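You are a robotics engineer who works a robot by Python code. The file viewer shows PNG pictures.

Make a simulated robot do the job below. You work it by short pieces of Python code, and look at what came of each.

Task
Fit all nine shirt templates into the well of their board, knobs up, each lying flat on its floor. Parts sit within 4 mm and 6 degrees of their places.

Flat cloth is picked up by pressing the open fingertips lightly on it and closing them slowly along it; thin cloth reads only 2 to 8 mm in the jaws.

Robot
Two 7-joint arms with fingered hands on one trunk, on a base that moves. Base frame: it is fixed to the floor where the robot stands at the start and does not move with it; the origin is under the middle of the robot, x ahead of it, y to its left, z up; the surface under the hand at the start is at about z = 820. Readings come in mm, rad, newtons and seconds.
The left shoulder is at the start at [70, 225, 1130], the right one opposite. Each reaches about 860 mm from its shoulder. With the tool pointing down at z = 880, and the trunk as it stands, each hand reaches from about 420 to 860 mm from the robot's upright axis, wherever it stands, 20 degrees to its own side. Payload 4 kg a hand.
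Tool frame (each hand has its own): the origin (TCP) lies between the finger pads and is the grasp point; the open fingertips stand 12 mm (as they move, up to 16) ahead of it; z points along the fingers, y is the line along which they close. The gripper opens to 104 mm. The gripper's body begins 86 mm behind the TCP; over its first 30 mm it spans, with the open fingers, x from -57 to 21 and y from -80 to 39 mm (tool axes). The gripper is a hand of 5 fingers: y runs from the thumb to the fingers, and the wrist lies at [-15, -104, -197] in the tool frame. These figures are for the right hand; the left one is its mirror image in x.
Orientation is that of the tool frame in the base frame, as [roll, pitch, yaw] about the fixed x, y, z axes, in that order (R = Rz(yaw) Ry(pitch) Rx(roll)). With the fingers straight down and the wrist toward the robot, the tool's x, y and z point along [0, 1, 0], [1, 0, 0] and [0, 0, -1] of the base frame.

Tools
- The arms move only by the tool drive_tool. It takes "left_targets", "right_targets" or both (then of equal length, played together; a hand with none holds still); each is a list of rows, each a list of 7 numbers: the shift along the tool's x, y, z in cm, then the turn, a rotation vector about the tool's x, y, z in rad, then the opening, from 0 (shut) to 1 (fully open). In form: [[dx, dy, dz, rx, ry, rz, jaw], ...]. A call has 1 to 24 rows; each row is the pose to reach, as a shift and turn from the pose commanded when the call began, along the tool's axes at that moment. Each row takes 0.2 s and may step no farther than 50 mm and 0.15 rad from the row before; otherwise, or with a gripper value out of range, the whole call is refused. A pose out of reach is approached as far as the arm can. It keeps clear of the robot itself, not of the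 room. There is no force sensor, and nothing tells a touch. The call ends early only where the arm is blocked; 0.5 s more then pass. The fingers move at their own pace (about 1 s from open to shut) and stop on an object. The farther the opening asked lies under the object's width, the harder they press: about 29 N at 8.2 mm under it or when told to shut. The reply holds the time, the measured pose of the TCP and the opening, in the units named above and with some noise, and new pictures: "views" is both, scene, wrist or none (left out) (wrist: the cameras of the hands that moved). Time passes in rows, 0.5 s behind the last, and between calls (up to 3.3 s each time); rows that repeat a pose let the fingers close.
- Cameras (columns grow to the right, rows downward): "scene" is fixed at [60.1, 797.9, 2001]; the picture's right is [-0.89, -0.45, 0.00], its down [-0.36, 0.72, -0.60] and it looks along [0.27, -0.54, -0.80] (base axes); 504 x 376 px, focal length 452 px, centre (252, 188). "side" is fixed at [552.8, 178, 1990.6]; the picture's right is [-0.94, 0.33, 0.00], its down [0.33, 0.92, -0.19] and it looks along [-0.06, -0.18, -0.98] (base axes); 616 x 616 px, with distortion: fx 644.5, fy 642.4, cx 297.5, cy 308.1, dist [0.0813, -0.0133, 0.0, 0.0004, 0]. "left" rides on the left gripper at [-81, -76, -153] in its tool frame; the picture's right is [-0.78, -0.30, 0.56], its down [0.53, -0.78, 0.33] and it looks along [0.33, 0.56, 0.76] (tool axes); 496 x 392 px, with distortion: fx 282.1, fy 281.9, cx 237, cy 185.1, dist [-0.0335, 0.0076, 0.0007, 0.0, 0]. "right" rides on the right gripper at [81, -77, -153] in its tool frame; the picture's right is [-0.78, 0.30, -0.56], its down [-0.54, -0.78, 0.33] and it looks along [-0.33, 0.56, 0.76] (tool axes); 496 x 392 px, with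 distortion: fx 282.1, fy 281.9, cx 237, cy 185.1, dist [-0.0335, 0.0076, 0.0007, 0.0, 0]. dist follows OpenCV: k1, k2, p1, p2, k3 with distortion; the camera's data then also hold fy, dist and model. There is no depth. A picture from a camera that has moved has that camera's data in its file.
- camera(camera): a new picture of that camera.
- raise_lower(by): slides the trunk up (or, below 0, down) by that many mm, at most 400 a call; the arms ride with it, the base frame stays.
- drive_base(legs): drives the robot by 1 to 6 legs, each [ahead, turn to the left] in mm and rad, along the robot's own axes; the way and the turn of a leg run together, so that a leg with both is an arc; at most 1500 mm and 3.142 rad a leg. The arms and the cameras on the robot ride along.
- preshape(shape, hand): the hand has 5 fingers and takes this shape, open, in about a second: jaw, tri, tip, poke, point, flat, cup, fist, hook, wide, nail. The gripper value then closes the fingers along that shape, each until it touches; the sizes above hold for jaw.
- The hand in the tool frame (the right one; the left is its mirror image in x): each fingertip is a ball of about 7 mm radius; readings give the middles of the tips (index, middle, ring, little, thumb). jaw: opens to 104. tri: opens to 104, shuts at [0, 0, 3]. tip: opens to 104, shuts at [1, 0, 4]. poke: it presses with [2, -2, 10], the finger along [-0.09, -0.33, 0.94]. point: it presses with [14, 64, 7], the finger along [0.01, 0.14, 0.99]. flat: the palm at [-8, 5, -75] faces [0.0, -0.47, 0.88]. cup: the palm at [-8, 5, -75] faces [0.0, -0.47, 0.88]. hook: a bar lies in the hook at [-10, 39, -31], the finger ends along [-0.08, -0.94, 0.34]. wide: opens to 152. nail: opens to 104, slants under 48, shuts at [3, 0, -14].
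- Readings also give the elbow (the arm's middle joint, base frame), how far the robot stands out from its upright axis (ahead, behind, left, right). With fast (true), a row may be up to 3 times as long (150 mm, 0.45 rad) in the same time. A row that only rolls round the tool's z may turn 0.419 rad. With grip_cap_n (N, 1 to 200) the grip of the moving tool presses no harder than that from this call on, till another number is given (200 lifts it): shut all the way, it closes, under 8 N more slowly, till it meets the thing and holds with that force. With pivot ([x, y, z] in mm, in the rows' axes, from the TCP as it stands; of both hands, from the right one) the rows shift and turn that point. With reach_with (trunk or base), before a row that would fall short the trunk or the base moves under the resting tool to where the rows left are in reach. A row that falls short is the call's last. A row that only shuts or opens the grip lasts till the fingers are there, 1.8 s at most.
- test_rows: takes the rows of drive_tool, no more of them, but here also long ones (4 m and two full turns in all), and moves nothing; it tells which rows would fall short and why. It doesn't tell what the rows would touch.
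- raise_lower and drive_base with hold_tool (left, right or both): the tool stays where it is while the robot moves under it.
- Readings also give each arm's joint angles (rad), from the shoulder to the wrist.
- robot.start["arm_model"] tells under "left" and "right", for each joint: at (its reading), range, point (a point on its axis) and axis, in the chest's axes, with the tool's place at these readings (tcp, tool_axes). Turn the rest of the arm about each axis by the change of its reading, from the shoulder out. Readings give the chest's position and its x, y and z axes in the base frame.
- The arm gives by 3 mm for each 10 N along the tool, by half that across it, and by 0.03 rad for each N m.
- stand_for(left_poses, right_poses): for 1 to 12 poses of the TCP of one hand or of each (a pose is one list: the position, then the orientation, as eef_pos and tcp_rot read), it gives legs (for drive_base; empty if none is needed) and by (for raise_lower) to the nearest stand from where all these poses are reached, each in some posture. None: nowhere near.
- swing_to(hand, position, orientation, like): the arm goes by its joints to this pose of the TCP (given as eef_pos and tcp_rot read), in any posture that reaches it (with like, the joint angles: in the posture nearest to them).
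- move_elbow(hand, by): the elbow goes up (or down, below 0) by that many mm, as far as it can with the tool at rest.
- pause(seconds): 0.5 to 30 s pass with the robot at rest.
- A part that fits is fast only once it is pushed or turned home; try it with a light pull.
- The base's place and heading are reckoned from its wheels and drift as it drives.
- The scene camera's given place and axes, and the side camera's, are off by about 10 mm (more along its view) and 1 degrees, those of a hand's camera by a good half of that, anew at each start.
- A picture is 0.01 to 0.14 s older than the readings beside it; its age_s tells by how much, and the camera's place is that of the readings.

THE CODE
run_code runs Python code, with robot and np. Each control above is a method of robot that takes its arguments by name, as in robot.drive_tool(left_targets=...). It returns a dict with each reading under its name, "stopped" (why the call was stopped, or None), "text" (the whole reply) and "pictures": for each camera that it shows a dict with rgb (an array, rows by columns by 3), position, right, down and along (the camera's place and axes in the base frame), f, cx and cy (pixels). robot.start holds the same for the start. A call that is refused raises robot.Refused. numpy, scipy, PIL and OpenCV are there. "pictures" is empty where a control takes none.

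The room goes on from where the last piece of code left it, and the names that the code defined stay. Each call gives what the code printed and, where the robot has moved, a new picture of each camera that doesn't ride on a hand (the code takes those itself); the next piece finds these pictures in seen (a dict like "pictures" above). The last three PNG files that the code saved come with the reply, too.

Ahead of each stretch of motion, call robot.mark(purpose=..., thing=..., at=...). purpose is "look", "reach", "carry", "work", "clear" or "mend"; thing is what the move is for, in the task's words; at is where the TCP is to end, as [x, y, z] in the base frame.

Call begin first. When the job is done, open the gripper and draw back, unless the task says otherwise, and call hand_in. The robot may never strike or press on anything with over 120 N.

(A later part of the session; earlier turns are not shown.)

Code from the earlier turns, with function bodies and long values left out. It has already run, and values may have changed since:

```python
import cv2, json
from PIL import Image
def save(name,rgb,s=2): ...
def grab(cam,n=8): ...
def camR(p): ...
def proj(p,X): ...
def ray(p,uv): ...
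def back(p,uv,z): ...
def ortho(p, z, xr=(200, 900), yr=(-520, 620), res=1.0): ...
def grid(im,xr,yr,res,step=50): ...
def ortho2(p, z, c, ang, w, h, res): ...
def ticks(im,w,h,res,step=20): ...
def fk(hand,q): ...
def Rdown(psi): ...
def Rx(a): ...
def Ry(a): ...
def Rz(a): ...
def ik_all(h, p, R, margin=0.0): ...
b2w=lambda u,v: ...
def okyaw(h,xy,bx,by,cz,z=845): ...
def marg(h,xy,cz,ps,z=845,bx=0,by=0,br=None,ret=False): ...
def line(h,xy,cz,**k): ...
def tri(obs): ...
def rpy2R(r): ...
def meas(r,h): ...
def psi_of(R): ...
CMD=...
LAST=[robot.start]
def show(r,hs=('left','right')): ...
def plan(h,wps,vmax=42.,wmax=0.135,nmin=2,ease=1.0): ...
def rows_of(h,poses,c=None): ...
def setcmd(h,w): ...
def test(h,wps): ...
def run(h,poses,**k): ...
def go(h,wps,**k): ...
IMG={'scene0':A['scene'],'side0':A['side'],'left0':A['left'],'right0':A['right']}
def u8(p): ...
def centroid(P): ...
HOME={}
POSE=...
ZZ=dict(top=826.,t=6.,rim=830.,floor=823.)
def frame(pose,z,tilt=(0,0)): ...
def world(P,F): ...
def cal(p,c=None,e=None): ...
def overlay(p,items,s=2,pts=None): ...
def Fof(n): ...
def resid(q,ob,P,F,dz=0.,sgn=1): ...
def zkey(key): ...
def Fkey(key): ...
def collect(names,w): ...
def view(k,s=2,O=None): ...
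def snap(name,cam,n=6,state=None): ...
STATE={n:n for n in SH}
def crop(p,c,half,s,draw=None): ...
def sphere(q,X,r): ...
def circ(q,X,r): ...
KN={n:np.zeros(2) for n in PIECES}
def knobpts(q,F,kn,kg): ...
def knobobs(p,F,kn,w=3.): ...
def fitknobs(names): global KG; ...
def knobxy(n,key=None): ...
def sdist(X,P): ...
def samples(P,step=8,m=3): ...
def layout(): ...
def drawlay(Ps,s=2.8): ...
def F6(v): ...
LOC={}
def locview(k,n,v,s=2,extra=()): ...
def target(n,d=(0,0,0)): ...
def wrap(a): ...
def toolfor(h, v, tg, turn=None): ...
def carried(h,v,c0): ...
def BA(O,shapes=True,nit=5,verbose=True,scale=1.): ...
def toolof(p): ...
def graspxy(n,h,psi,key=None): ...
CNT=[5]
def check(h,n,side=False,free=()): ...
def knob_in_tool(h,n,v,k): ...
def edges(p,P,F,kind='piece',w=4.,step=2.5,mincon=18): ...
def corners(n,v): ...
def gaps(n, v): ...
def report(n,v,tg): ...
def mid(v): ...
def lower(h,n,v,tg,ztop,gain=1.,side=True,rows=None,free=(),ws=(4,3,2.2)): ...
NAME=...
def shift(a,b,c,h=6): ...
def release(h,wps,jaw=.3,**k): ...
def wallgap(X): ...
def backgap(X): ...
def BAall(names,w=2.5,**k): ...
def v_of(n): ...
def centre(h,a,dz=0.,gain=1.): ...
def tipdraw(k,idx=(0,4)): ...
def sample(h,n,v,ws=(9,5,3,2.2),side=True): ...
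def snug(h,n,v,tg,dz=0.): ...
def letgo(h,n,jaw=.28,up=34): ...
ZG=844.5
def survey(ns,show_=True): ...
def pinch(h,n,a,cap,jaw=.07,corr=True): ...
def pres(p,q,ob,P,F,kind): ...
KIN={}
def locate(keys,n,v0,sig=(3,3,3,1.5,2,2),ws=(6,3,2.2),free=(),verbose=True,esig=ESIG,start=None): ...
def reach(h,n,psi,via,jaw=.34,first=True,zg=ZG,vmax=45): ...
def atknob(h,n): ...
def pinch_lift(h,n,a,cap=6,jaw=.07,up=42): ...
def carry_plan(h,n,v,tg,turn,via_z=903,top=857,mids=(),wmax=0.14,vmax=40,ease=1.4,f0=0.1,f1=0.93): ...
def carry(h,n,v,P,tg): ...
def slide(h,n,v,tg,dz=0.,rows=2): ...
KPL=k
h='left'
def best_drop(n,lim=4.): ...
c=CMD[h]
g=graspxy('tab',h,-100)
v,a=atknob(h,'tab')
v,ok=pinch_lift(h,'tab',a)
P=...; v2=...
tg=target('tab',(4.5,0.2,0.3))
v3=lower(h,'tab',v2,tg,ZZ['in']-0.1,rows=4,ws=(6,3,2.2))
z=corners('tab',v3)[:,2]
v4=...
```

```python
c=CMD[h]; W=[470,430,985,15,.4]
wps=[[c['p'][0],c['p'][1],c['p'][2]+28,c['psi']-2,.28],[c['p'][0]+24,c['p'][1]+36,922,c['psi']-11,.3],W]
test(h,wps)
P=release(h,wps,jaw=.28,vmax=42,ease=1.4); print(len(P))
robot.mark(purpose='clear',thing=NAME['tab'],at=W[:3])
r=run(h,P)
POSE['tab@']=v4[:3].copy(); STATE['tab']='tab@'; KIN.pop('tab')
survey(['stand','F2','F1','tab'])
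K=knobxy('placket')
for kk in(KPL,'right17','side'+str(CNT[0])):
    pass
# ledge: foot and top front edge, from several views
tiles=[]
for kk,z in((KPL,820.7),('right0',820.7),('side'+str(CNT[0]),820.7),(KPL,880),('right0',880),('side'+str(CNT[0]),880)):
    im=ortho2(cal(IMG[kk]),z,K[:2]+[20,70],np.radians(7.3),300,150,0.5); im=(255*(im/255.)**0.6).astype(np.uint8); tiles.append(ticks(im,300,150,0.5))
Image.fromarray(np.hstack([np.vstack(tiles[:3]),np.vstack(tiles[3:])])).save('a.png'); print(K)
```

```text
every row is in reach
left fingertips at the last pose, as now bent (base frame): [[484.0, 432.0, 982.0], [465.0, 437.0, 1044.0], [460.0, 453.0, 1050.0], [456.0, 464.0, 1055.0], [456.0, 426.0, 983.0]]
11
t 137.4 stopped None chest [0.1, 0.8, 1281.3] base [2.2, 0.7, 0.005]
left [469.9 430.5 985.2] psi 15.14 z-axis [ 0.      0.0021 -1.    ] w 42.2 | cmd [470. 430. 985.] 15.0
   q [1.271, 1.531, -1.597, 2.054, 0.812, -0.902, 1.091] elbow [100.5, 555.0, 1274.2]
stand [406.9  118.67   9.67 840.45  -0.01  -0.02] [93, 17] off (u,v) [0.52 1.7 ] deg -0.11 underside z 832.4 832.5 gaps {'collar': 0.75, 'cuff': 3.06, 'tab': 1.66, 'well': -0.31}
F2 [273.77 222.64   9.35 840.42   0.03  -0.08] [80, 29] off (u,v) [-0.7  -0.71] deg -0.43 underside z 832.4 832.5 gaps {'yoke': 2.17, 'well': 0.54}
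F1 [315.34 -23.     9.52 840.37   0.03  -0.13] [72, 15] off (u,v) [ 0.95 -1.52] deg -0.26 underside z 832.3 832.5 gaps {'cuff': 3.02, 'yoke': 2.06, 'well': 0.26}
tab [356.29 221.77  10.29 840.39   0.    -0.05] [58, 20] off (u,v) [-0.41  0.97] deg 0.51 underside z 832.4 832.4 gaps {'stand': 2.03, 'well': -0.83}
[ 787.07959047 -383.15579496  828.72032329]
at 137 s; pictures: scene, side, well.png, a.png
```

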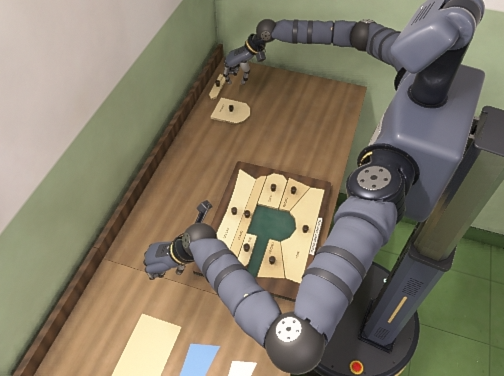

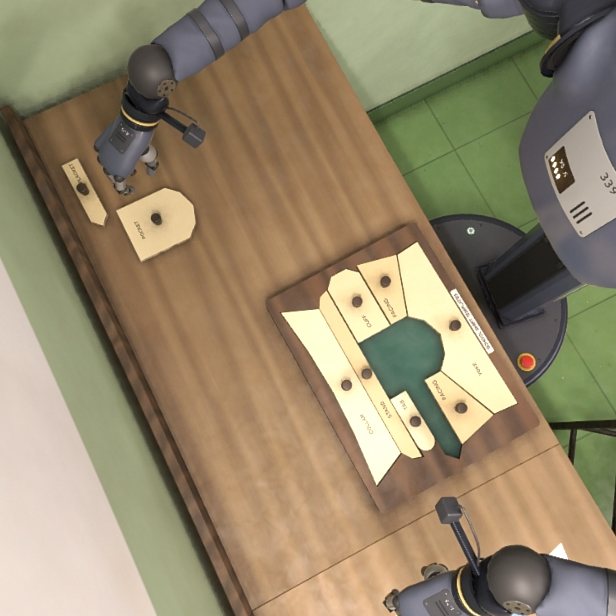

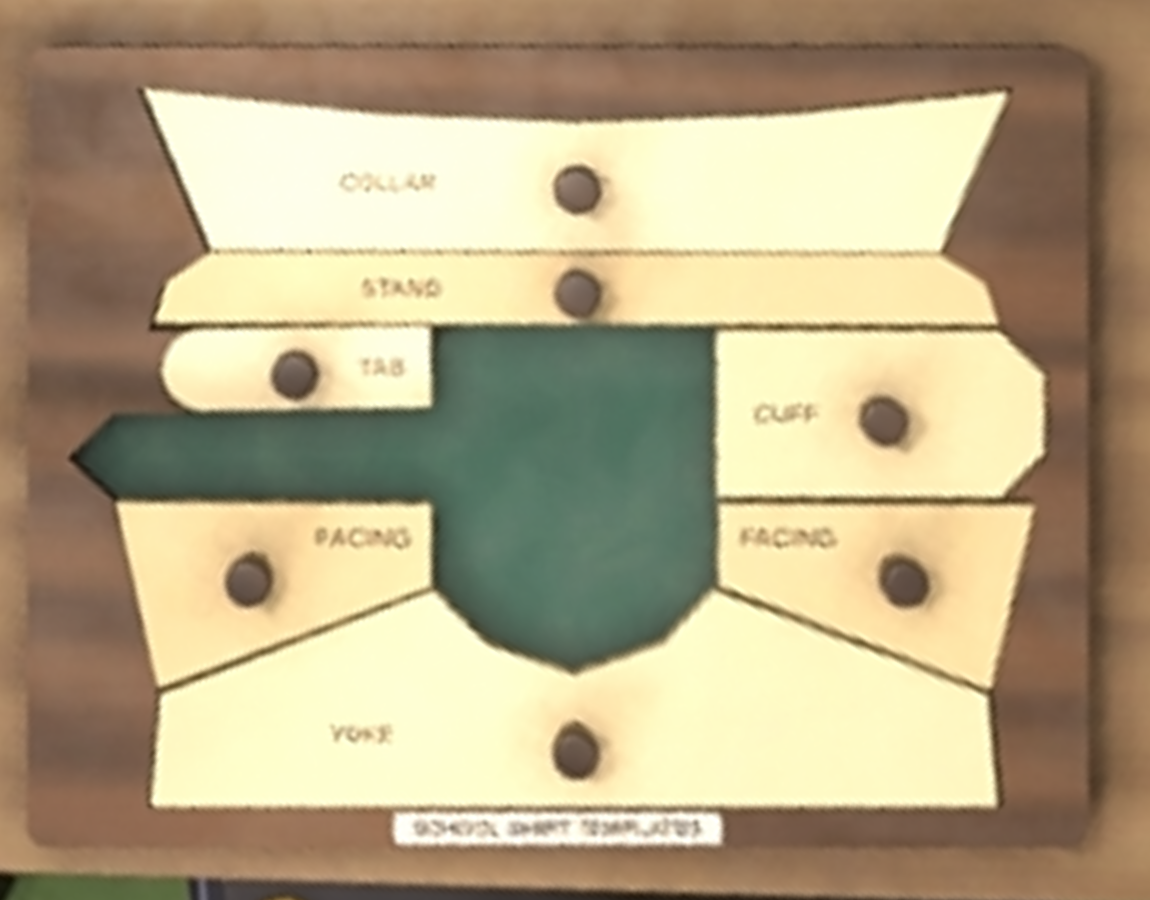

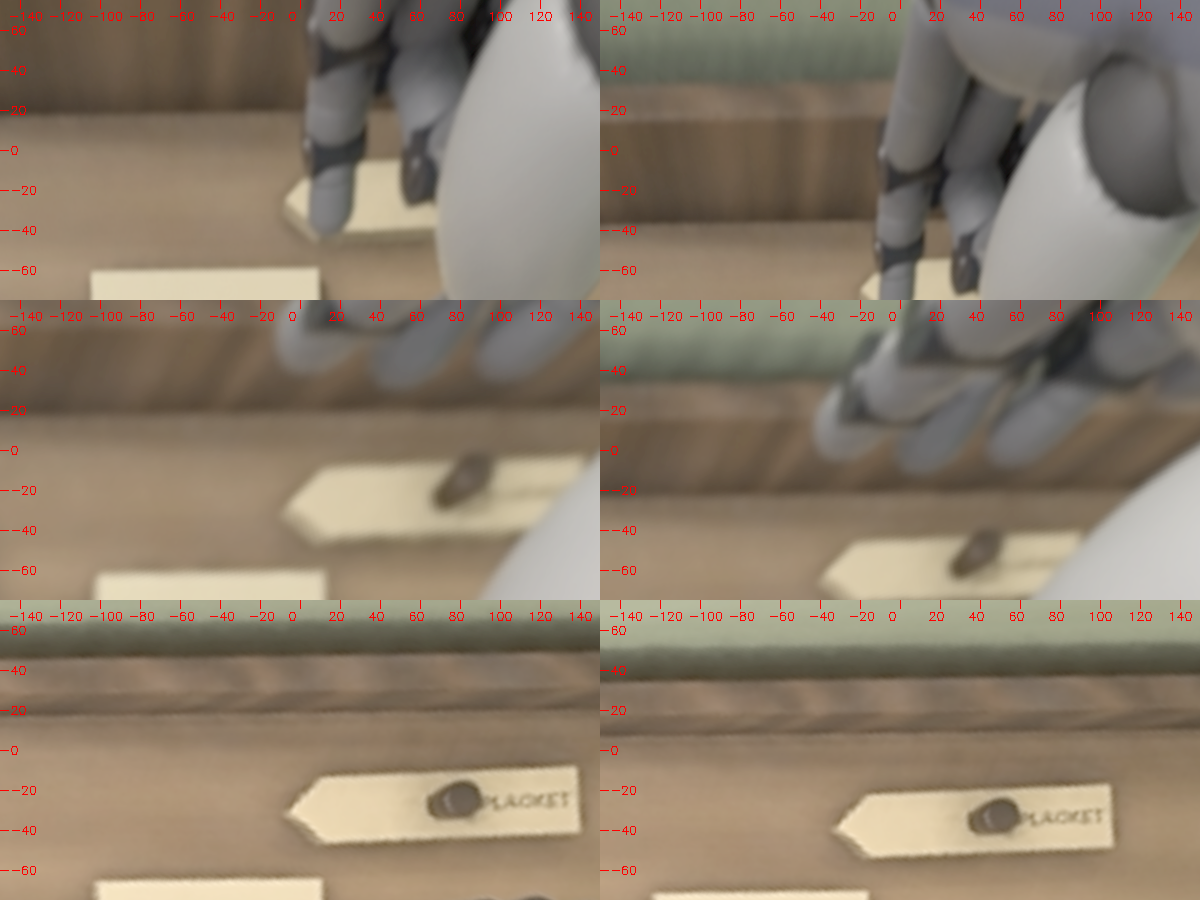

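```python
def toolplane(p,T,R,x=0.,res=0.35):
    ys=np.arange(-60,90,res); zs=np.arange(-130,30,res); Y,Z=np.meshgrid(ys,zs)
    X=T+np.stack([np.full_like(Y,x),Y,Z],-1)@R.T; uv=proj(cal(p),X).astype(np.float32)
    im=cv2.remap(p['rgb'].astype(np.float32),uv[...,0],uv[...,1],cv2.INTER_CUBIC).clip(0,255); im=(255*(im/255)**0.7).astype(np.uint8)
    for y in(0,20,40,48,60,66): c=int((y+60)/res); cv2.line(im,(c,0),(c,im.shape[0]),(255,0,0) if y in(48,66) else(0,255,255),1); cv2.putText(im,str(y),(c-8,12),0,0.4,(255,255,255),1)
    for z in(-100,-60,-35,0): r_=int((z+130)/res); cv2.line(im,(0,r_),(20,r_),(255,0,0),1); cv2.putText(im,str(z),(22,r_+4),0,0.4,(255,255,255),1)
    return im
T,R=toolof(IMG[KPL]); print(LAST[0]['right_fingertips'])
a_=toolplane(IMG['scene'+str(CNT[0])],T,R); b_=toolplane(IMG[KPL],T,R)
c_=ortho2(cal(IMG['side'+str(CNT[0])]),T[2]+45,T[:2],np.radians(psi_of(R)),160,160,0.35); c_=ticks(c_,160,160,0.35)
hh=min(a_.shape[0],c_.shape[0]); Image.fromarray(np.hstack([a_[:hh],b_[:hh],c_[:hh]])).save('a.png')
K=knobxy('placket'); Tg=world((HOME['placket']+KN['placket'])[None],Fkey('well'))[0]; Kp=knobxy('pocket'); Tp=target('pocket')
def rel(xy,hd,b=(0,0)): return Rz(-hd)[:2,:2]@(np.array(xy[:2])-b)
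for hd in(0.3,0.4,0.5,0.6):
  for cz in(1180,1230,1280):
    print(hd,cz,[(ps,round(marg('right',rel(K,hd),cz,ps-np.degrees(hd),br=-1),2),round(marg('right',rel(Tg,hd),cz,ps-np.degrees(hd),z=870,br=-1),2)) for ps in(0,8,15,25)],'pocket',[(ps,round(marg('right',rel(Kp,hd),cz,ps-np.degrees(hd),br=-1),2),round(marg('right',rel(Tp,hd),cz,ps-np.degrees(hd),z=870,br=-1),2)) for ps in(20,50)])
```

```text
[[-0.2, 23.0, 3.9], [-8.1, -3.9, -46.6], [-24.8, -7.5, -55.7], [-37.0, -9.7, -61.5], [-0.3, -23.4, 2.6]]
0.3 1180 [(0, np.float64(0.79), np.float64(0.19)), (8, np.float64(0.72), np.float64(0.23)), (15, np.float64(0.63), np.float64(0.27)), (25, np.float64(0.43), np.float64(0.34))] pocket [(20, np.float64(0.98), np.float64(0.2)), (50, np.float64(1.09), np.float64(0.14))]
0.3 1230 [(0, np.float64(0.66), np.float64(0.2)), (8, np.float64(0.57), np.float64(0.24)), (15, np.float64(0.44), np.float64(0.29)), (25, -1, np.float64(0.36))] pocket [(20, np.float64(1.06), np.float64(0.26)), (50, np.float64(1.14), np.float64(0.22))]
0.3 1280 [(0, np.float64(0.42), np.float64(0.21)), (8, np.float64(0.22), np.float64(0.27)), (15, -1, np.float64(0.32)), (25, -1, np.float64(0.39))] pocket [(20, np.float64(1.17), np.float64(0.38)), (50, np.float64(1.04), np.float64(0.33))]
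0.4 1180 [(0, np.float64(0.89), np.float64(0.23)), (8, np.float64(0.83), np.float64(0.26)), (15, np.float64(0.75), np.float64(0.32)), (25, np.float64(0.59), np.float64(0.39))] pocket [(20, np.float64(0.92), np.float64(0.13)), (50, np.float64(1.1), np.float64(0.07))]
0.4 1230 [(0, np.float64(0.78), np.float64(0.16)), (8, np.float64(0.7), np.float64(0.22)), (15, np.float64(0.6), np.float64(0.29)), (25, np.float64(0.38), np.float64(0.37))] pocket [(20, np.float64(1.0), np.float64(0.2)), (50, np.float64(1.13), np.float64(0.16))]
0.4 1280 [(0, np.float64(0.59), np.float64(0.19)), (8, np.float64(0.48), np.float64(0.23)), (15, np.float64(0.31), np.float64(0.3)), (25, -1, np.float64(0.4))] pocket [(20, np.float64(1.11), np.float64(0.32)), (50, np.float64(1.12), np.float64(0.27))]
0.5 1180 [(0, np.float64(0.96), np.float64(0.2)), (8, np.float64(0.9), np.float64(0.22)), (15, np.float64(0.82), np.float64(0.28)), (25, np.float64(0.68), np.float64(0.34))] pocket [(20, np.float64(0.88), np.float64(0.07)), (50, np.float64(0.98), np.float64(0.0))]
0.5 1230 [(0, np.float64(0.86), np.float64(0.16)), (8, np.float64(0.78), np.float64(0.18)), (15, np.float64(0.7), np.float64(0.24)), (25, np.float64(0.52), np.float64(0.32))] pocket [(20, np.float64(0.96), np.float64(0.14)), (50, np.float64(1.05), np.float64(0.1))]
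0.5 1280 [(0, np.float64(0.69), np.float64(0.15)), (8, np.float64(0.6), np.float64(0.21)), (15, np.float64(0.48), np.float64(0.27)), (25, -1, np.float64(0.36))] pocket [(20, np.float64(1.06), np.float64(0.27)), (50, np.float64(1.13), np.float64(0.21))]
0.6 1180 [(0, np.float64(1.01), np.float64(0.13)), (8, np.float64(0.94), np.float64(0.18)), (15, np.float64(0.87), np.float64(0.2)), (25, np.float64(0.73), np.float64(0.29))] pocket [(20, np.float64(0.8), np.float64(0.0)), (50, np.float64(0.68), -1)]
0.6 1230 [(0, np.float64(0.9), np.float64(0.12)), (8, np.float64(0.83), np.float64(0.14)), (15, np.float64(0.75), np.float64(0.2)), (25, np.float64(0.59), np.float64(0.27))] pocket [(20, np.float64(0.89), np.float64(0.1)), (50, np.float64(0.85), np.float64(0.03))]
0.6 1280 [(0, np.float64(0.75), np.float64(0.14)), (8, np.float64(0.66), np.float64(0.17)), (15, np.float64(0.55), np.float64(0.24)), (25, np.float64(0.27), np.float64(0.37))] pocket [(20, np.float64(0.92), np.float64(0.21)), (50, np.float64(0.93), np.float64(0.16))]
at 137 s; pictures: a.png
```

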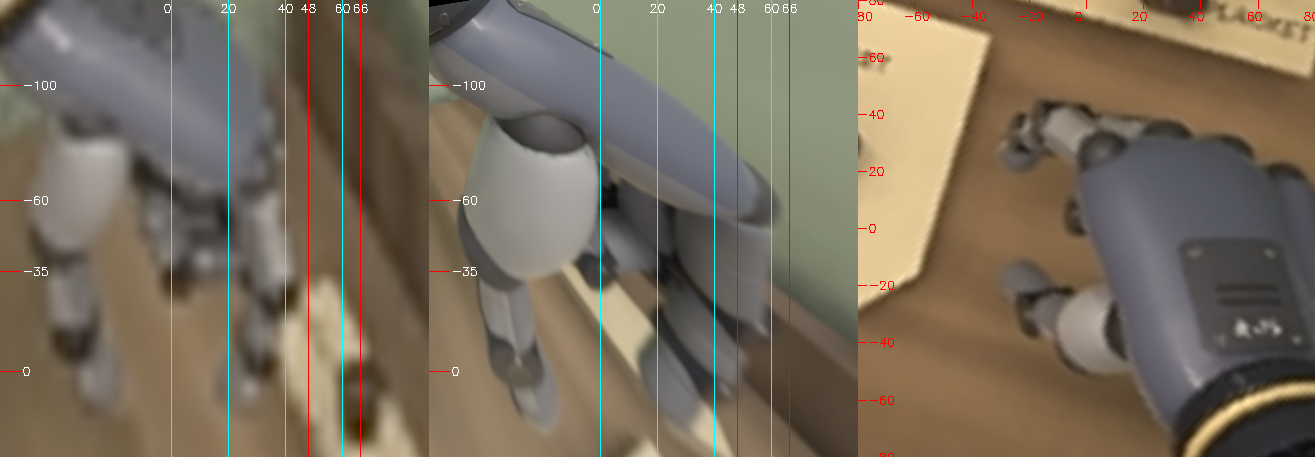

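```python
h='right'; K=knobxy('placket')
robot.mark(purpose='reach',thing=NAME['placket'],at=[K[0],K[1],846.])
r=robot.drive_base(legs=[[0,0.42]],hold_tool='right'); show(r); print(r['text'][:200])
if not r['stopped']:
    r=robot.raise_lower(by=-55,hold_tool='both'); show(r); print(r['chest axes'])
    k,ks=check(h,'placket',side=True); Image.fromarray(view(k,2)).save('a.png')
```

```text
t 141.7 stopped None chest [0.3, 0.7, 1281.3] base [-0.2, 1.6, 0.421]
left [254.6 583.4 985.4] psi 39.20 z-axis [-0.0014  0.0027 -1.    ] w 42.2 | cmd [470. 430. 985.] 15.0
   q [1.257, 1.529, -1.581, 2.053, 0.815, -0.906, 1.091] elbow [-131.7, 544.3, 1268.6]
right [ 671.  -319.2  940.2] psi 25.05 z-axis [-0.0001 -0.0012 -1.    ] w 31.9 | cmd [ 670. -320.  940.] 25.0
   q [0.606, 1.534, -1.025, 1.515, 1.611, -0.504, -0.077] elbow [312.2, -467.1, 1264.0]
time_s: 141.7
left_eef_pos: [254.6, 583.4, 985.4]
left_tcp_rot: [3.141, -0.003, 2.255]
left_gripper_width: 42.2
left_shape: tip
left_fingertips: [[-0.2, 26.7, 4.7], [8.4, -3.8, -47.7], [25.2, -6.7, -5
t 143.2 stopped None chest [-0.7, 0.6, 1229.6] base [-0.2, 1.6, 0.421]
left [254.7 583.2 985.9] psi 39.20 z-axis [-0.0014  0.0027 -1.    ] w 42.2 | cmd [470. 430. 985.] 15.0
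   q [1.309, 1.566, -1.464, 2.094, 0.962, -1.021, 0.981] elbow [-143.4, 546.7, 1227.4]
right [ 671.3 -319.6  940.6] psi 25.05 z-axis [ 0.0019 -0.0002 -1.    ] w 31.9 | cmd [ 670. -320.  940.] 25.0
   q [0.637, 1.6, -0.948, 1.574, 1.632, -0.614, -0.061] elbow [301.8, -474.8, 1232.1]
[[0.9128, 0.4083, -0.0001], [-0.4083, 0.9128, 0.0001], [0.0001, 0.0, 1.0]]
at 143 s; pictures: scene, side, a.png
```

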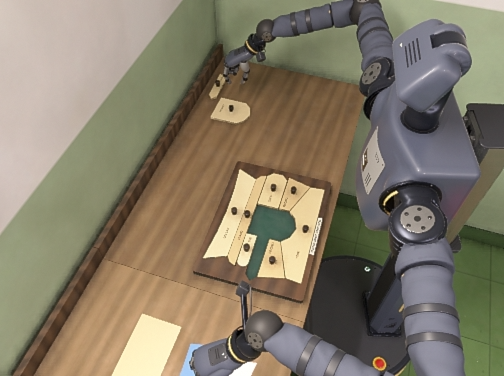

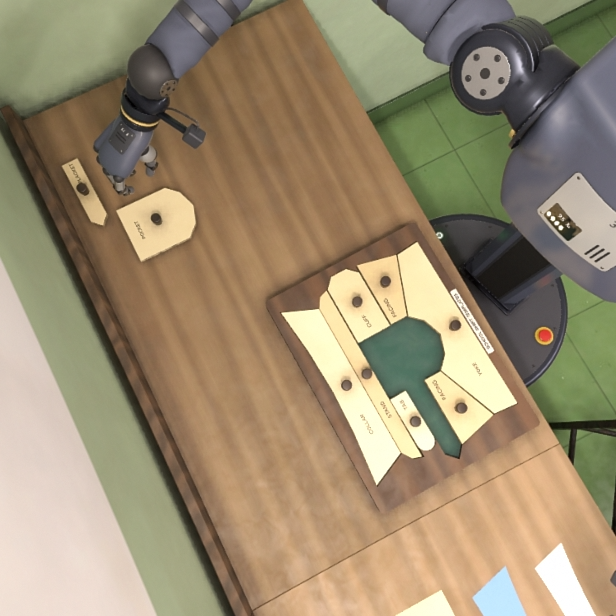

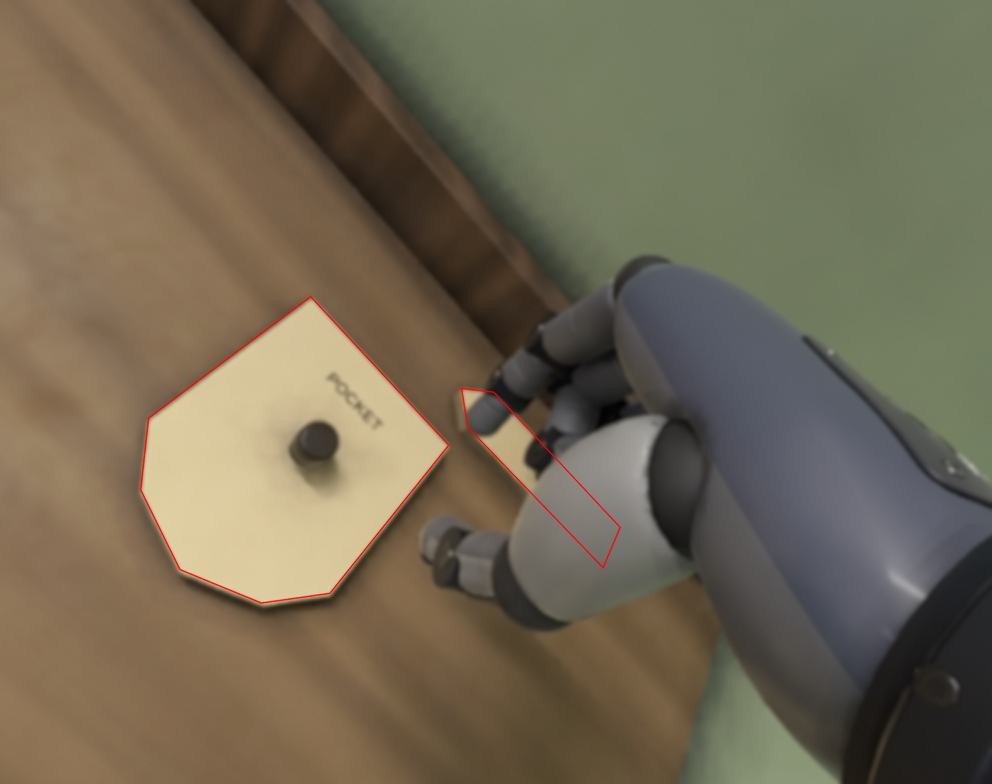

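```python
setcmd('left',[254.7,583.2,985.9,39.2,.4]); setcmd('right',[670.6,-319.8,940.3,25,.3])
w_=locate([k],None,np.zeros(6),ws=(3,2.2),esig=np.array([2,2,1,2,2,4.])); print(toolof(IMG[k])[0])
PSI=23; g=graspxy('placket',h,PSI); Tg=target('placket')
test(h,[[g[0],g[1],868,PSI,.27],[g[0],g[1],846,PSI,.27],[g[0]-10,g[1],905,PSI,.27],[550,-80,910,PSI,.27],[Tg[0],Tg[1],905,PSI,.27],[Tg[0],Tg[1],857,PSI,.27],[Tg[0],Tg[1],905,PSI,.27],[675,-282,900,25,.3],[675,-282,845,25,.3],[675,-282,900,25,.3],[330,106,900,27,.3],[330,106,856,27,.3]])
robot.mark(purpose='reach',thing=NAME['placket'],at=[g[0],g[1],868])
r=go(h,[[g[0]-14,g[1]+7,895,PSI+.3,.27],[g[0]-1,g[1],868,PSI,.27]],vmax=36,ease=1.5); print(r['right_fingertips'][0],r['right_fingertips'][4])
v,a=atknob(h,'placket'); Image.fromarray(locview(LOC['k'],'placket',v,2)).save('a.png')
```

```text
e [[-0.1, -1.1, -0.5, 0.1, 0.4, -0.1]]
    [('right', 'pocket', 178, 0.07), ('right', 'placket', 31, 0.08)]
[ 671.13210442 -318.76202117  941.09859332]
every row is in reach
right fingertips at the last pose, as now bent (base frame): [[351.0, 117.0, 851.0], [330.0, 98.0, 902.0], [335.0, 81.0, 910.0], [339.0, 70.0, 917.0], [310.0, 95.0, 852.0]]
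t 145.2 stopped None chest [-0.6, 0.6, 1229.5] base [-0.2, 1.6, 0.421]
right [ 787.1 -381.8  867.9] psi 22.99 z-axis [ 0.0006 -0.003  -1.    ] w 27.6 | cmd [ 786.8 -382.8  868. ] 23.0
   q [0.867, 1.066, -0.808, 0.611, 1.703, -0.852, -0.728] elbow [400.5, -375.6, 1128.2]
[0.2, 19.9, 4.4] [-0.1, -22.1, 2.4]
placket pose [ 787.38 -383.23    9.63  828.72   -0.      0.  ] +- [0.25 0.33 0.18 0.1  0.1  0.1 ]
   e [[-1.3, -0.5, -0.3, -0.9, 2.3, -0.5]]
    [('right', 'placket', 115, 0.05), ('right', 'pocket', 116, 0.04)]
tool [ 787.32 -382.33  867.6 ] 23.01 [-0.0014 -0.003  -1.    ] knob in tool [-0.54 -0.27 26.88]
at 145 s; pictures: scene, side, a.png
```

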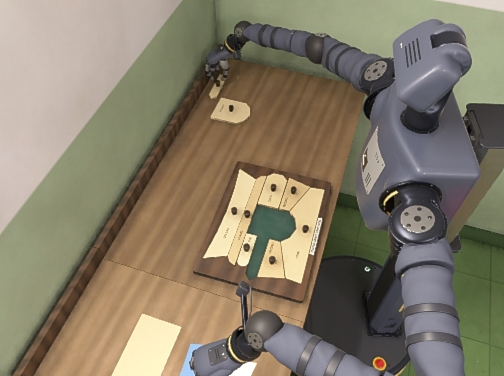

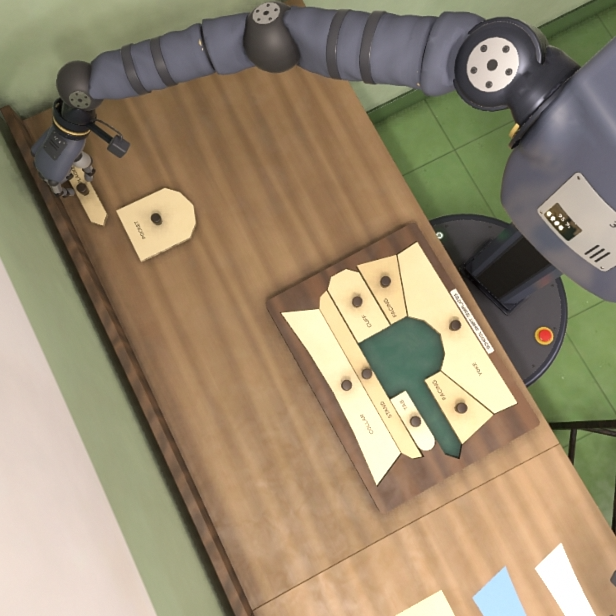

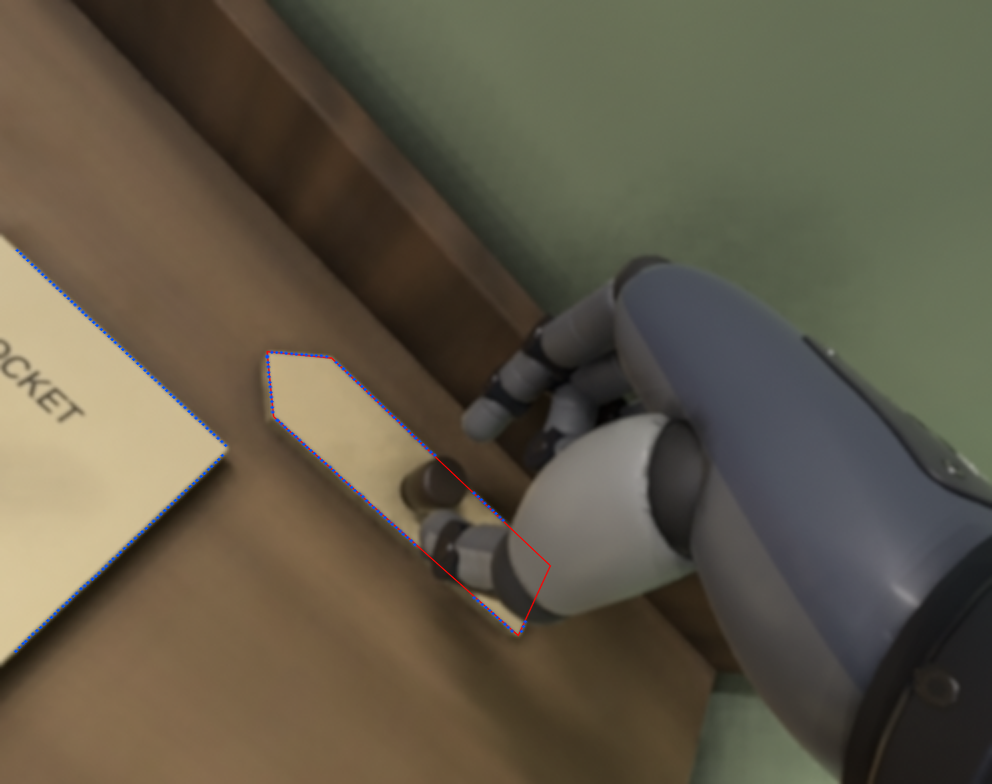

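```python
c=CMD[h]; p1=c['p']+c['R']@np.array([-0.4,0,0]); p1[2]=846.
robot.mark(purpose='reach',thing=NAME['placket'],at=[float(x) for x in p1])
r=go(h,[[*p1,PSI,.27]],vmax=14)
v,a=atknob(h,'placket')
d=best_drop('placket',2.5)
if abs(a[2]-5.3)<2 and np.abs(a[:2]).max()<3:
    v,ok=pinch_lift(h,'placket',a)
    if ok:
        tg=target('placket',d); P=carry_plan(h,'placket',v,tg,0,via_z=908,ease=1.7,vmax=44,top=868); print(P[[0,1,2,3,-4,-3,-2,-1]].round(1))
        v2=carry(h,'placket',v,P,tg)
```

```text
t 146.3 stopped None chest [-0.7, 0.6, 1229.5] base [-0.2, 1.6, 0.421]
right [ 786.9 -383.2  844.6] psi 22.99 z-axis [ 0.0006 -0.003  -1.    ] w 27.6 | cmd [ 787.  -383.2  846. ] 23.0
   q [0.855, 1.019, -0.787, 0.534, 1.719, -0.833, -0.794] elbow [401.1, -366.9, 1119.9]
placket pose [ 787.32 -383.19    9.63  828.72   -0.      0.  ] +- [0.26 0.3  0.21 0.1  0.1  0.1 ]
   e [[-1.0, -0.7, -0.5, -0.8, 1.4, -0.7]]
    [('right', 'placket', 101, 0.08), ('right', 'pocket', 128, 0.02)]
tool [ 787.06 -381.85  845.4 ] 23.05 [-0.0004 -0.0018 -1.    ] knob in tool [-1.07 -0.32  4.68]
best drop [ 0.09 -0.4  -0.01] {'F2': 1.47, 'tab': 2.71, 'well': 1.47}
t 147.6 stopped None chest [-0.7, 0.7, 1229.5] base [-0.2, 1.6, 0.421]
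right [ 788.3 -384.   845.4] psi 22.99 z-axis [ 0.0006 -0.003  -1.    ] w 19.5 | cmd [ 787.8 -384.   846. ] 23.0
   q [0.867, 1.011, -0.785, 0.513, 1.717, -0.838, -0.806] elbow [403.7, -363.2, 1117.6]
[1.3, 14.2, 2.9] [-0.1, -14.7, 1.7]
placket pose [ 787.84 -382.42   11.18  828.74   -0.03    0.02] +- [0.31 0.34 0.33 0.29 0.28 0.29]
   e [[-0.3, -0.8, 0.0, -1.2, 0.4, -0.4]]
    [('right', 'placket', 104, 0.06), ('right', 'pocket', 125, 0.03)]
tool [ 788.33 -382.43  845.77] 22.97 [-0.0002 -0.0026 -1.    ] knob in tool [ 0.47 -0.47  5.03]
grip ok True
22
[[ 787.8 -384.   854.6   23.     0.1]
 [ 785.8 -381.3  880.    23.     0.1]
 [ 769.6 -360.1  908.    22.8    0.1]
 [ 742.9 -325.3  908.    22.7    0.1]
 [ 344.6  195.3  905.6   21.8    0.1]
 [ 326.8  218.5  904.3   21.7    0.1]
 [ 320.5  226.7  890.4   21.6    0.1]
 [ 318.8  229.   885.3   21.6    0.1]]
t 152.3 stopped None chest [-0.8, 1.0, 1227.3] base [-0.2, 1.6, 0.421]
right [318.1 229.7 884.8] psi 21.73 z-axis [ 0.0004 -0.002  -1.    ] w 17.0 | cmd [318.8 229.  885.3] 21.59
   q [0.763, 0.065, -1.408, 1.962, 0.129, -1.939, 1.482] elbow [366.8, -82.5, 991.1]
expected [318.84 230.56   9.77 868.    -0.03   0.02]
placket pose [318.54 231.08   8.47 866.53   1.02  -1.72] +- [0.27 0.28 0.32 0.38 0.45 1.39]
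   e [[-2.1, -0.1, 0.1, 0.7, 2.2, -1.3]]
    [('right', 'placket', 86, 0.11), ('right', 'collar', 61, 0.11), ('right', 'stand', 64, 0.21), ('right', 'cuff', 34, 0.08), ('right', 'F2', 172, 0.13), ('right', 'yoke', 108, 0.05), ('right', 'tab', 26, 0.09), ('side', 'placket', 41, 0.13)]
tool [318.21 230.56 884.13] 21.82 [ 0.0005 -0.0024 -1.    ] knob in tool [0.56 0.05 5.6 ]
off (u,v) [-0.56 -0.21] deg -1.31 underside z 857.1 859.8 gaps {'F2': 0.93, 'tab': 2.12, 'well': -0.09}
at 152 s; pictures: scene, side, a.png
```

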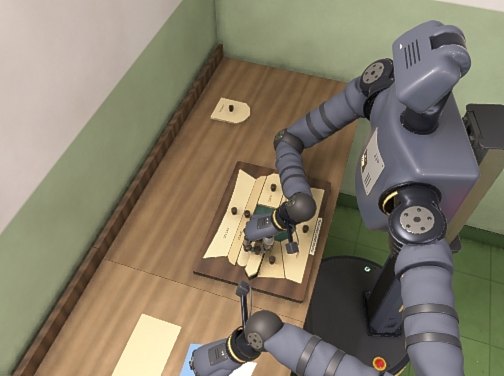

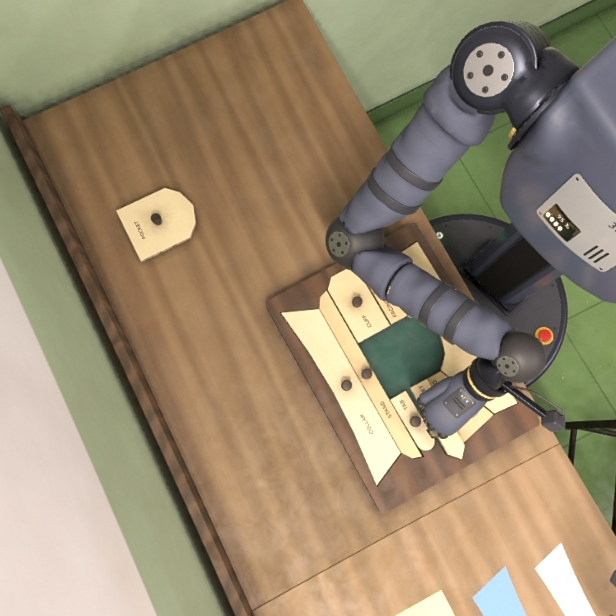

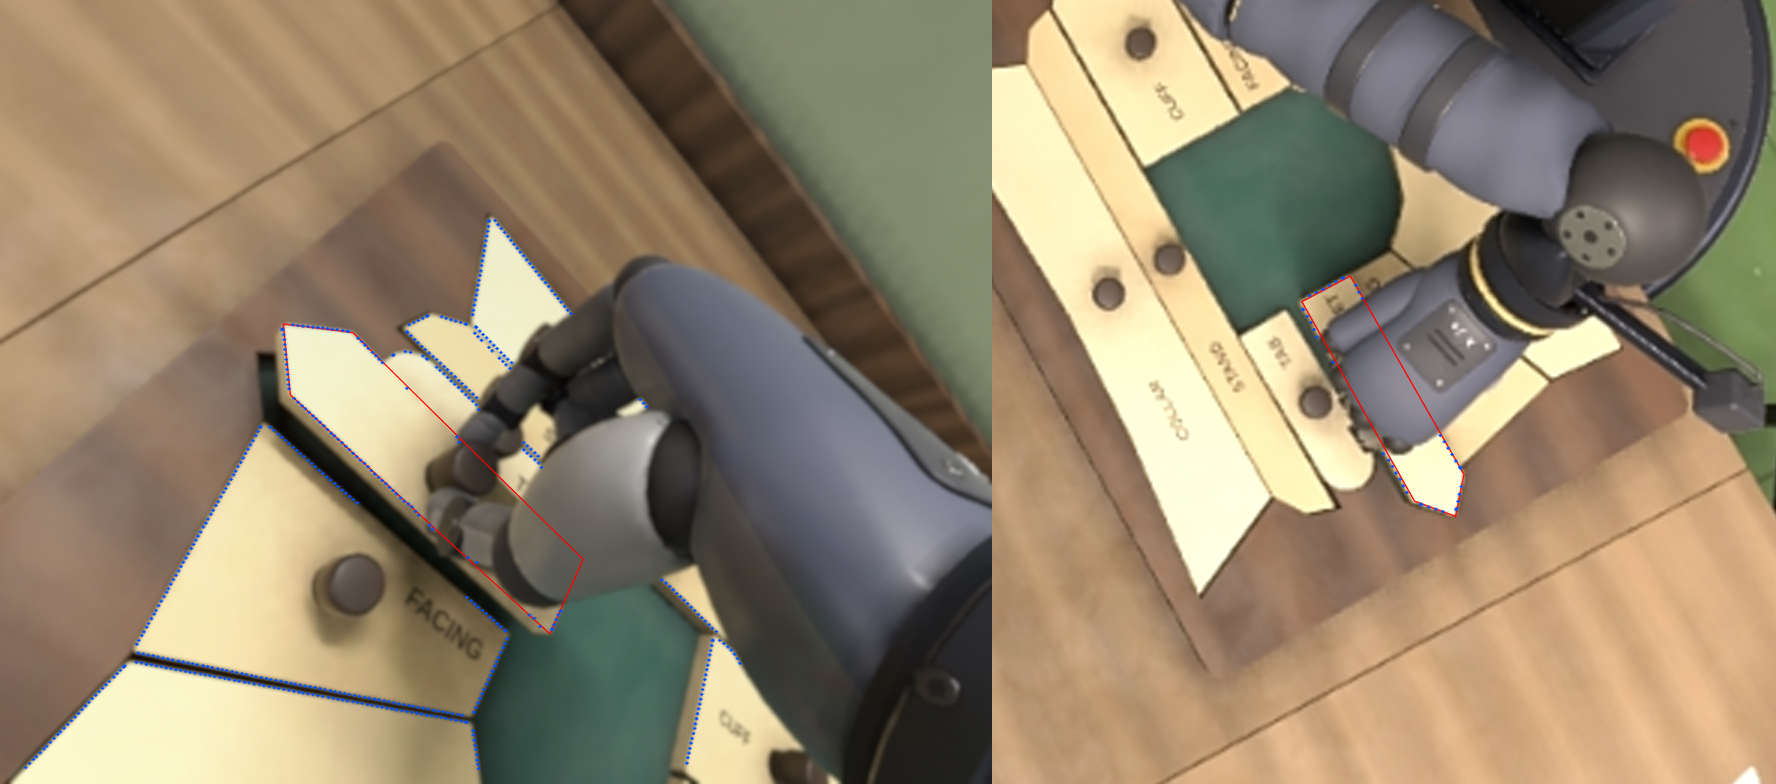

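```python
tg=target('placket',(1.3,-0.3,0))
v3=lower(h,'placket',v2,tg,851.6,rows=4,ws=(5,3,2.2))
Image.fromarray(locview(LOC['k'],'placket',v3,2)).save('a.png')
```

```text
t 153.6 stopped None chest [-0.8, 1.0, 1227.3] base [-0.2, 1.6, 0.421]
right [320.2 227.9 868.4] psi 22.82 z-axis [ 0.0006 -0.003  -1.    ] w 17.0 | cmd [319.3 227.2 870.3] 22.91
   q [0.744, 0.087, -1.428, 1.95, 0.113, -1.89, 1.477] elbow [366.2, -91.4, 988.2]
placket pose [319.1  228.73   9.36 851.07   0.84  -1.59] +- [0.26 0.27 0.3  0.36 0.44 1.13]
   e [[-0.6, -0.8, -0.6, 0.1, 0.5, 0.3]]
    [('right', 'placket', 95, 0.1), ('right', 'collar', 54, 0.03), ('right', 'stand', 57, 0.22), ('right', 'cuff', 23, 0.11), ('right', 'F2', 146, 0.17), ('right', 'yoke', 112, 0.14), ('right', 'tab', 15, 0.09), ('side', 'placket', 38, 0.08)]
tool [318.93 228.25 868.55] 22.76 [ 0.0013 -0.0028 -1.    ] knob in tool [ 0.61 -0.07  5.48]
off (u,v) [ 0.65 -0.16] deg -0.42 underside z 841.9 844.1 gaps {'F2': 2.09, 'tab': 2.34, 'well': 0.89}
at 154 s; pictures: scene, side, a.png
```

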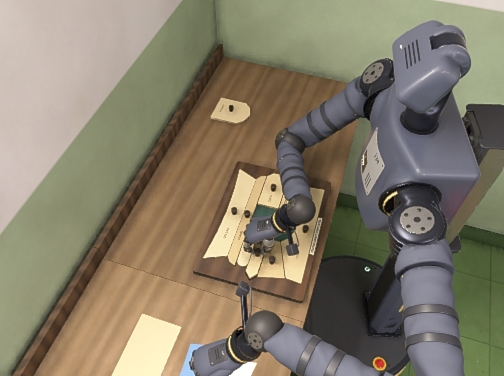

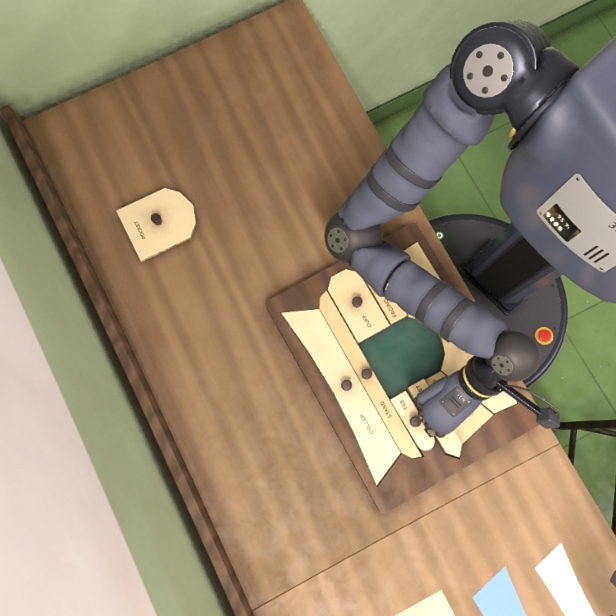

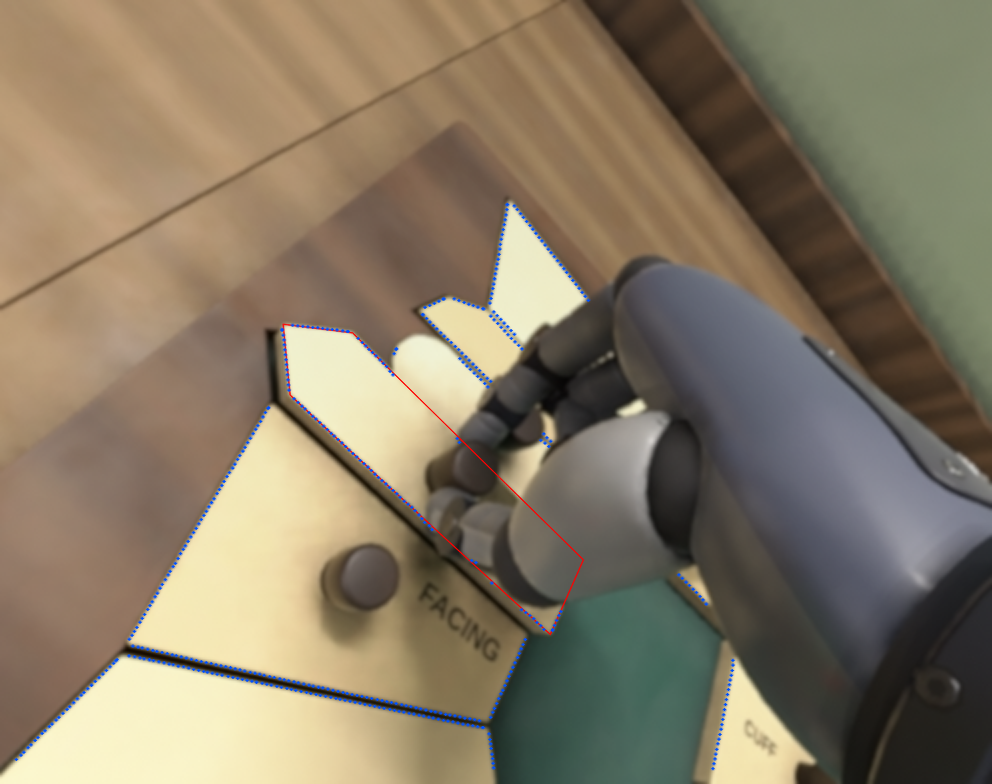

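```python
tg=target('placket',(1.6,-0.4,0))
v4=lower(h,'placket',v3,tg,ZZ['in']-0.1,rows=3,ws=(5,3,2.2))
z=corners('placket',v4)[:,2]
if z.max()<835.5:
    v5=slide(h,'placket',v4,target('placket',(-1.5,0,0)),dz=0.2)
Image.fromarray(locview(LOC['k'],'placket',v5 if z.max()<835.5 else v4,2)).save('a.png')
```

```text
t 154.5 stopped None chest [-0.8, 1.1, 1227.3] base [-0.2, 1.6, 0.421]
right [321.4 228.3 859.2] psi 23.27 z-axis [ 0.0002 -0.0021 -1.    ] w 17.5 | cmd [319.2 227.5 859.7] 23.33
   q [0.733, 0.098, -1.44, 1.934, 0.101, -1.857, 1.477] elbow [364.3, -95.1, 983.3]
placket pose [319.61 229.23  10.59 841.14   0.02   0.31] +- [0.26 0.27 0.34 0.35 0.43 0.91]
   e [[-1.4, -1.0, -0.5, 0.1, 1.9, 0.2]]
    [('right', 'placket', 104, 0.18), ('right', 'collar', 55, 0.03), ('right', 'stand', 45, 0.22), ('right', 'cuff', 16, 0.08), ('right', 'F2', 177, 0.15), ('right', 'yoke', 113, 0.21), ('right', 'tab', 18, 0.13), ('side', 'placket', 32, 0.14)]
tool [319.59 228.91 858.44] 23.3 [ 0.0017 -0.002  -1.    ] knob in tool [0.52 0.16 5.29]
off (u,v) [-0.07  0.52] deg 0.81 underside z 833.0 833.3 gaps {'F2': 1.13, 'tab': 2.05, 'well': 1.71}
t 155.2 stopped None chest [-0.8, 1.1, 1227.3] base [-0.2, 1.6, 0.421]
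right [317.8 230.9 858.4] psi 22.53 z-axis [ 0.0026 -0.0022 -1.    ] w 17.5 | cmd [318.6 230.5 859.9] 22.52
   q [0.731, 0.08, -1.436, 1.918, 0.096, -1.868, 1.485] elbow [358.1, -93.8, 984.1]
placket pose [318.57 232.33   9.78 841.13  -0.01   0.58] +- [0.27 0.25 0.34 0.36 0.42 0.88]
   e [[-0.8, 0.4, 0.4, 1.0, 1.1, 0.4]]
    [('right', 'placket', 105, 0.17), ('right', 'collar', 54, 0.07), ('right', 'stand', 40, 0.26), ('right', 'cuff', 16, 0.05), ('right', 'F2', 150, 0.11), ('right', 'yoke', 107, 0.09), ('right', 'tab', 25, 0.18), ('side', 'placket', 36, 0.12)]
off (u,v) [-1.69 -0.37] deg -0.0 underside z 832.9 833.4 gaps {'F2': 1.41, 'tab': 2.76, 'well': 0.31}
at 155 s; pictures: scene, side, a.png
```

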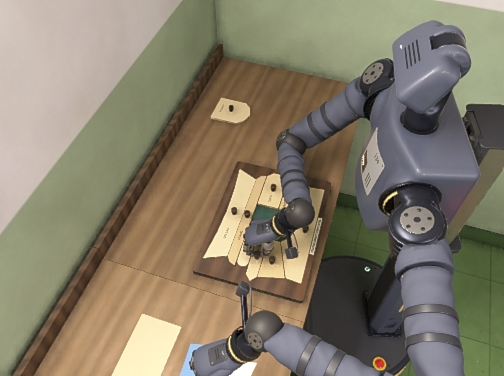

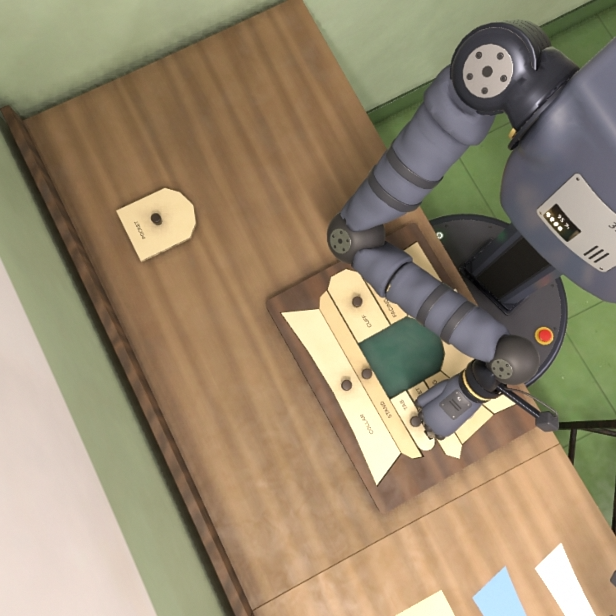

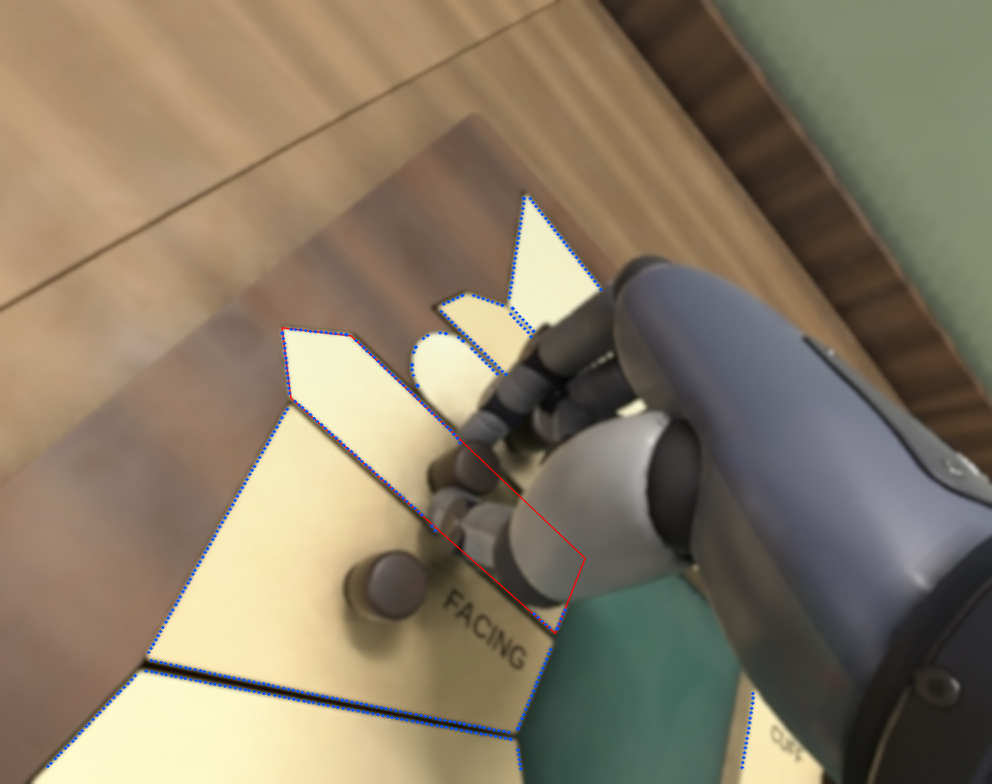

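```python
c=CMD[h]; PSI=30; g=graspxy('pocket',h,PSI)
wps=[[c['p'][0],c['p'][1],c['p'][2]+16,c['psi'],.245],[c['p'][0],c['p'][1],c['p'][2]+30,c['psi'],.245],[c['p'][0]+24,c['p'][1]-34,915,c['psi']+1,.28],[g[0]-16,g[1]+23,897,PSI,.34],[g[0],g[1],ZG+28,PSI,.34],[g[0],g[1],ZG,PSI,.34]]
P=release(h,wps,jaw=.245,vmax=45,ease=1.6); print(len(P),P[:4].round(1))
robot.mark(purpose='reach',thing=NAME['pocket'],at=[g[0],g[1],ZG])
r=run(h,P)
POSE['placket@']=v5[:3].copy(); STATE['placket']='placket@'; KIN.pop('placket')
survey(['collar','stand','yoke','cuff','F1','F2','tab','placket'])
v,a=atknob(h,'pocket'); Image.fromarray(locview(LOC['k'],'pocket',v,2)).save('a.png')
d=best_drop('pocket',3)
```

```text
20 [[318.6 230.5 859.9  22.5   0.2]
 [318.6 230.5 869.   22.5   0.2]
 [319.9 228.6 895.8  22.6   0.2]
 [341.8 197.5 915.   23.5   0.3]]
t 160.2 stopped None chest [0.3, 0.4, 1226.6] base [-0.2, 1.6, 0.421]
right [ 676.6 -281.5  843.3] psi 29.81 z-axis [-0.006   0.0012 -1.    ] w 36.5 | cmd [ 675.7 -282.2  844.5] 30.0
   q [0.579, 1.398, -1.0, 1.452, 1.555, -0.506, -0.133] elbow [330.7, -452.5, 1169.5]
collar [450.48 126.54   9.52 840.65   0.01  -0.19] [173, 85] off (u,v) [0.19 1.  ] deg -0.26 underside z 832.5 832.8 gaps {'stand': 0.63, 'well': -0.14}
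stand [406.95 118.62   9.65 840.45  -0.    -0.01] [89, 23] off (u,v) [0.57 1.74] deg -0.13 underside z 832.4 832.5 gaps {'collar': 0.58, 'cuff': 3.08, 'tab': 2.09, 'well': -0.33}
yoke [235.15  89.86   9.74 839.95   0.18  -0.54] [173, 65] off (u,v) [-0.18 -1.98] deg -0.04 underside z 831.4 832.6 gaps {'F1': 2.28, 'F2': 2.33, 'well': -0.36}
cuff [377.64  -7.64   9.53 840.45   0.01  -0.17] [78, 26] off (u,v) [-0.    0.02] deg -0.25 underside z 832.3 832.6 gaps {'stand': 2.99, 'F1': 3.12, 'well': 0.93}
F1 [315.36 -23.03   9.53 840.35   0.05  -0.14] [72, 15] off (u,v) [ 0.99 -1.5 ] deg -0.25 underside z 832.2 832.4 gaps {'cuff': 3.06, 'yoke': 2.17, 'well': 0.23}
F2 [273.35 222.57   9.18 840.42   0.02  -0.18] [80, 19] off (u,v) [-0.71 -1.14] deg -0.6 underside z 832.3 832.5 gaps {'yoke': 1.63, 'placket': 1.73, 'well': 0.34}
tab [356.4  221.8   10.13 840.49  -0.    -0.05] [55, 19] off (u,v) [-0.43  1.09] deg 0.35 underside z 832.5 832.5 gaps {'stand': 2.07, 'placket': 2.88, 'well': -0.92}
placket [318.74 231.98  10.   840.58   0.03  -0.08] [70, 23] off (u,v) [-1.32 -0.26] deg 0.22 underside z 832.5 832.6 gaps {'F2': 1.59, 'tab': 2.87, 'well': 0.5}
pocket pose [ 675.34 -283.11    7.9   828.72    0.02   -0.01] +- [0.48 0.63 0.17 0.1  0.1  0.1 ]
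   e [[-0.5, -0.2, -0.0, -0.2, 0.9, 0.3]]
    [('right', 'pocket', 173, 0.05)]
tool [ 677.06 -281.27  843.93] 29.79 [-0.0063  0.0006 -1.    ] knob in tool [-1.16 -2.41  3.21]
best drop [-0.28  0.24 -0.13] {'stand': 3.18, 'cuff': 1.77, 'F1': 3.15, 'F2': 1.96, 'yoke': 2.92, 'tab': 1.77, 'placket': 2.64}
at 160 s; pictures: scene, side, well.png, a.png
```

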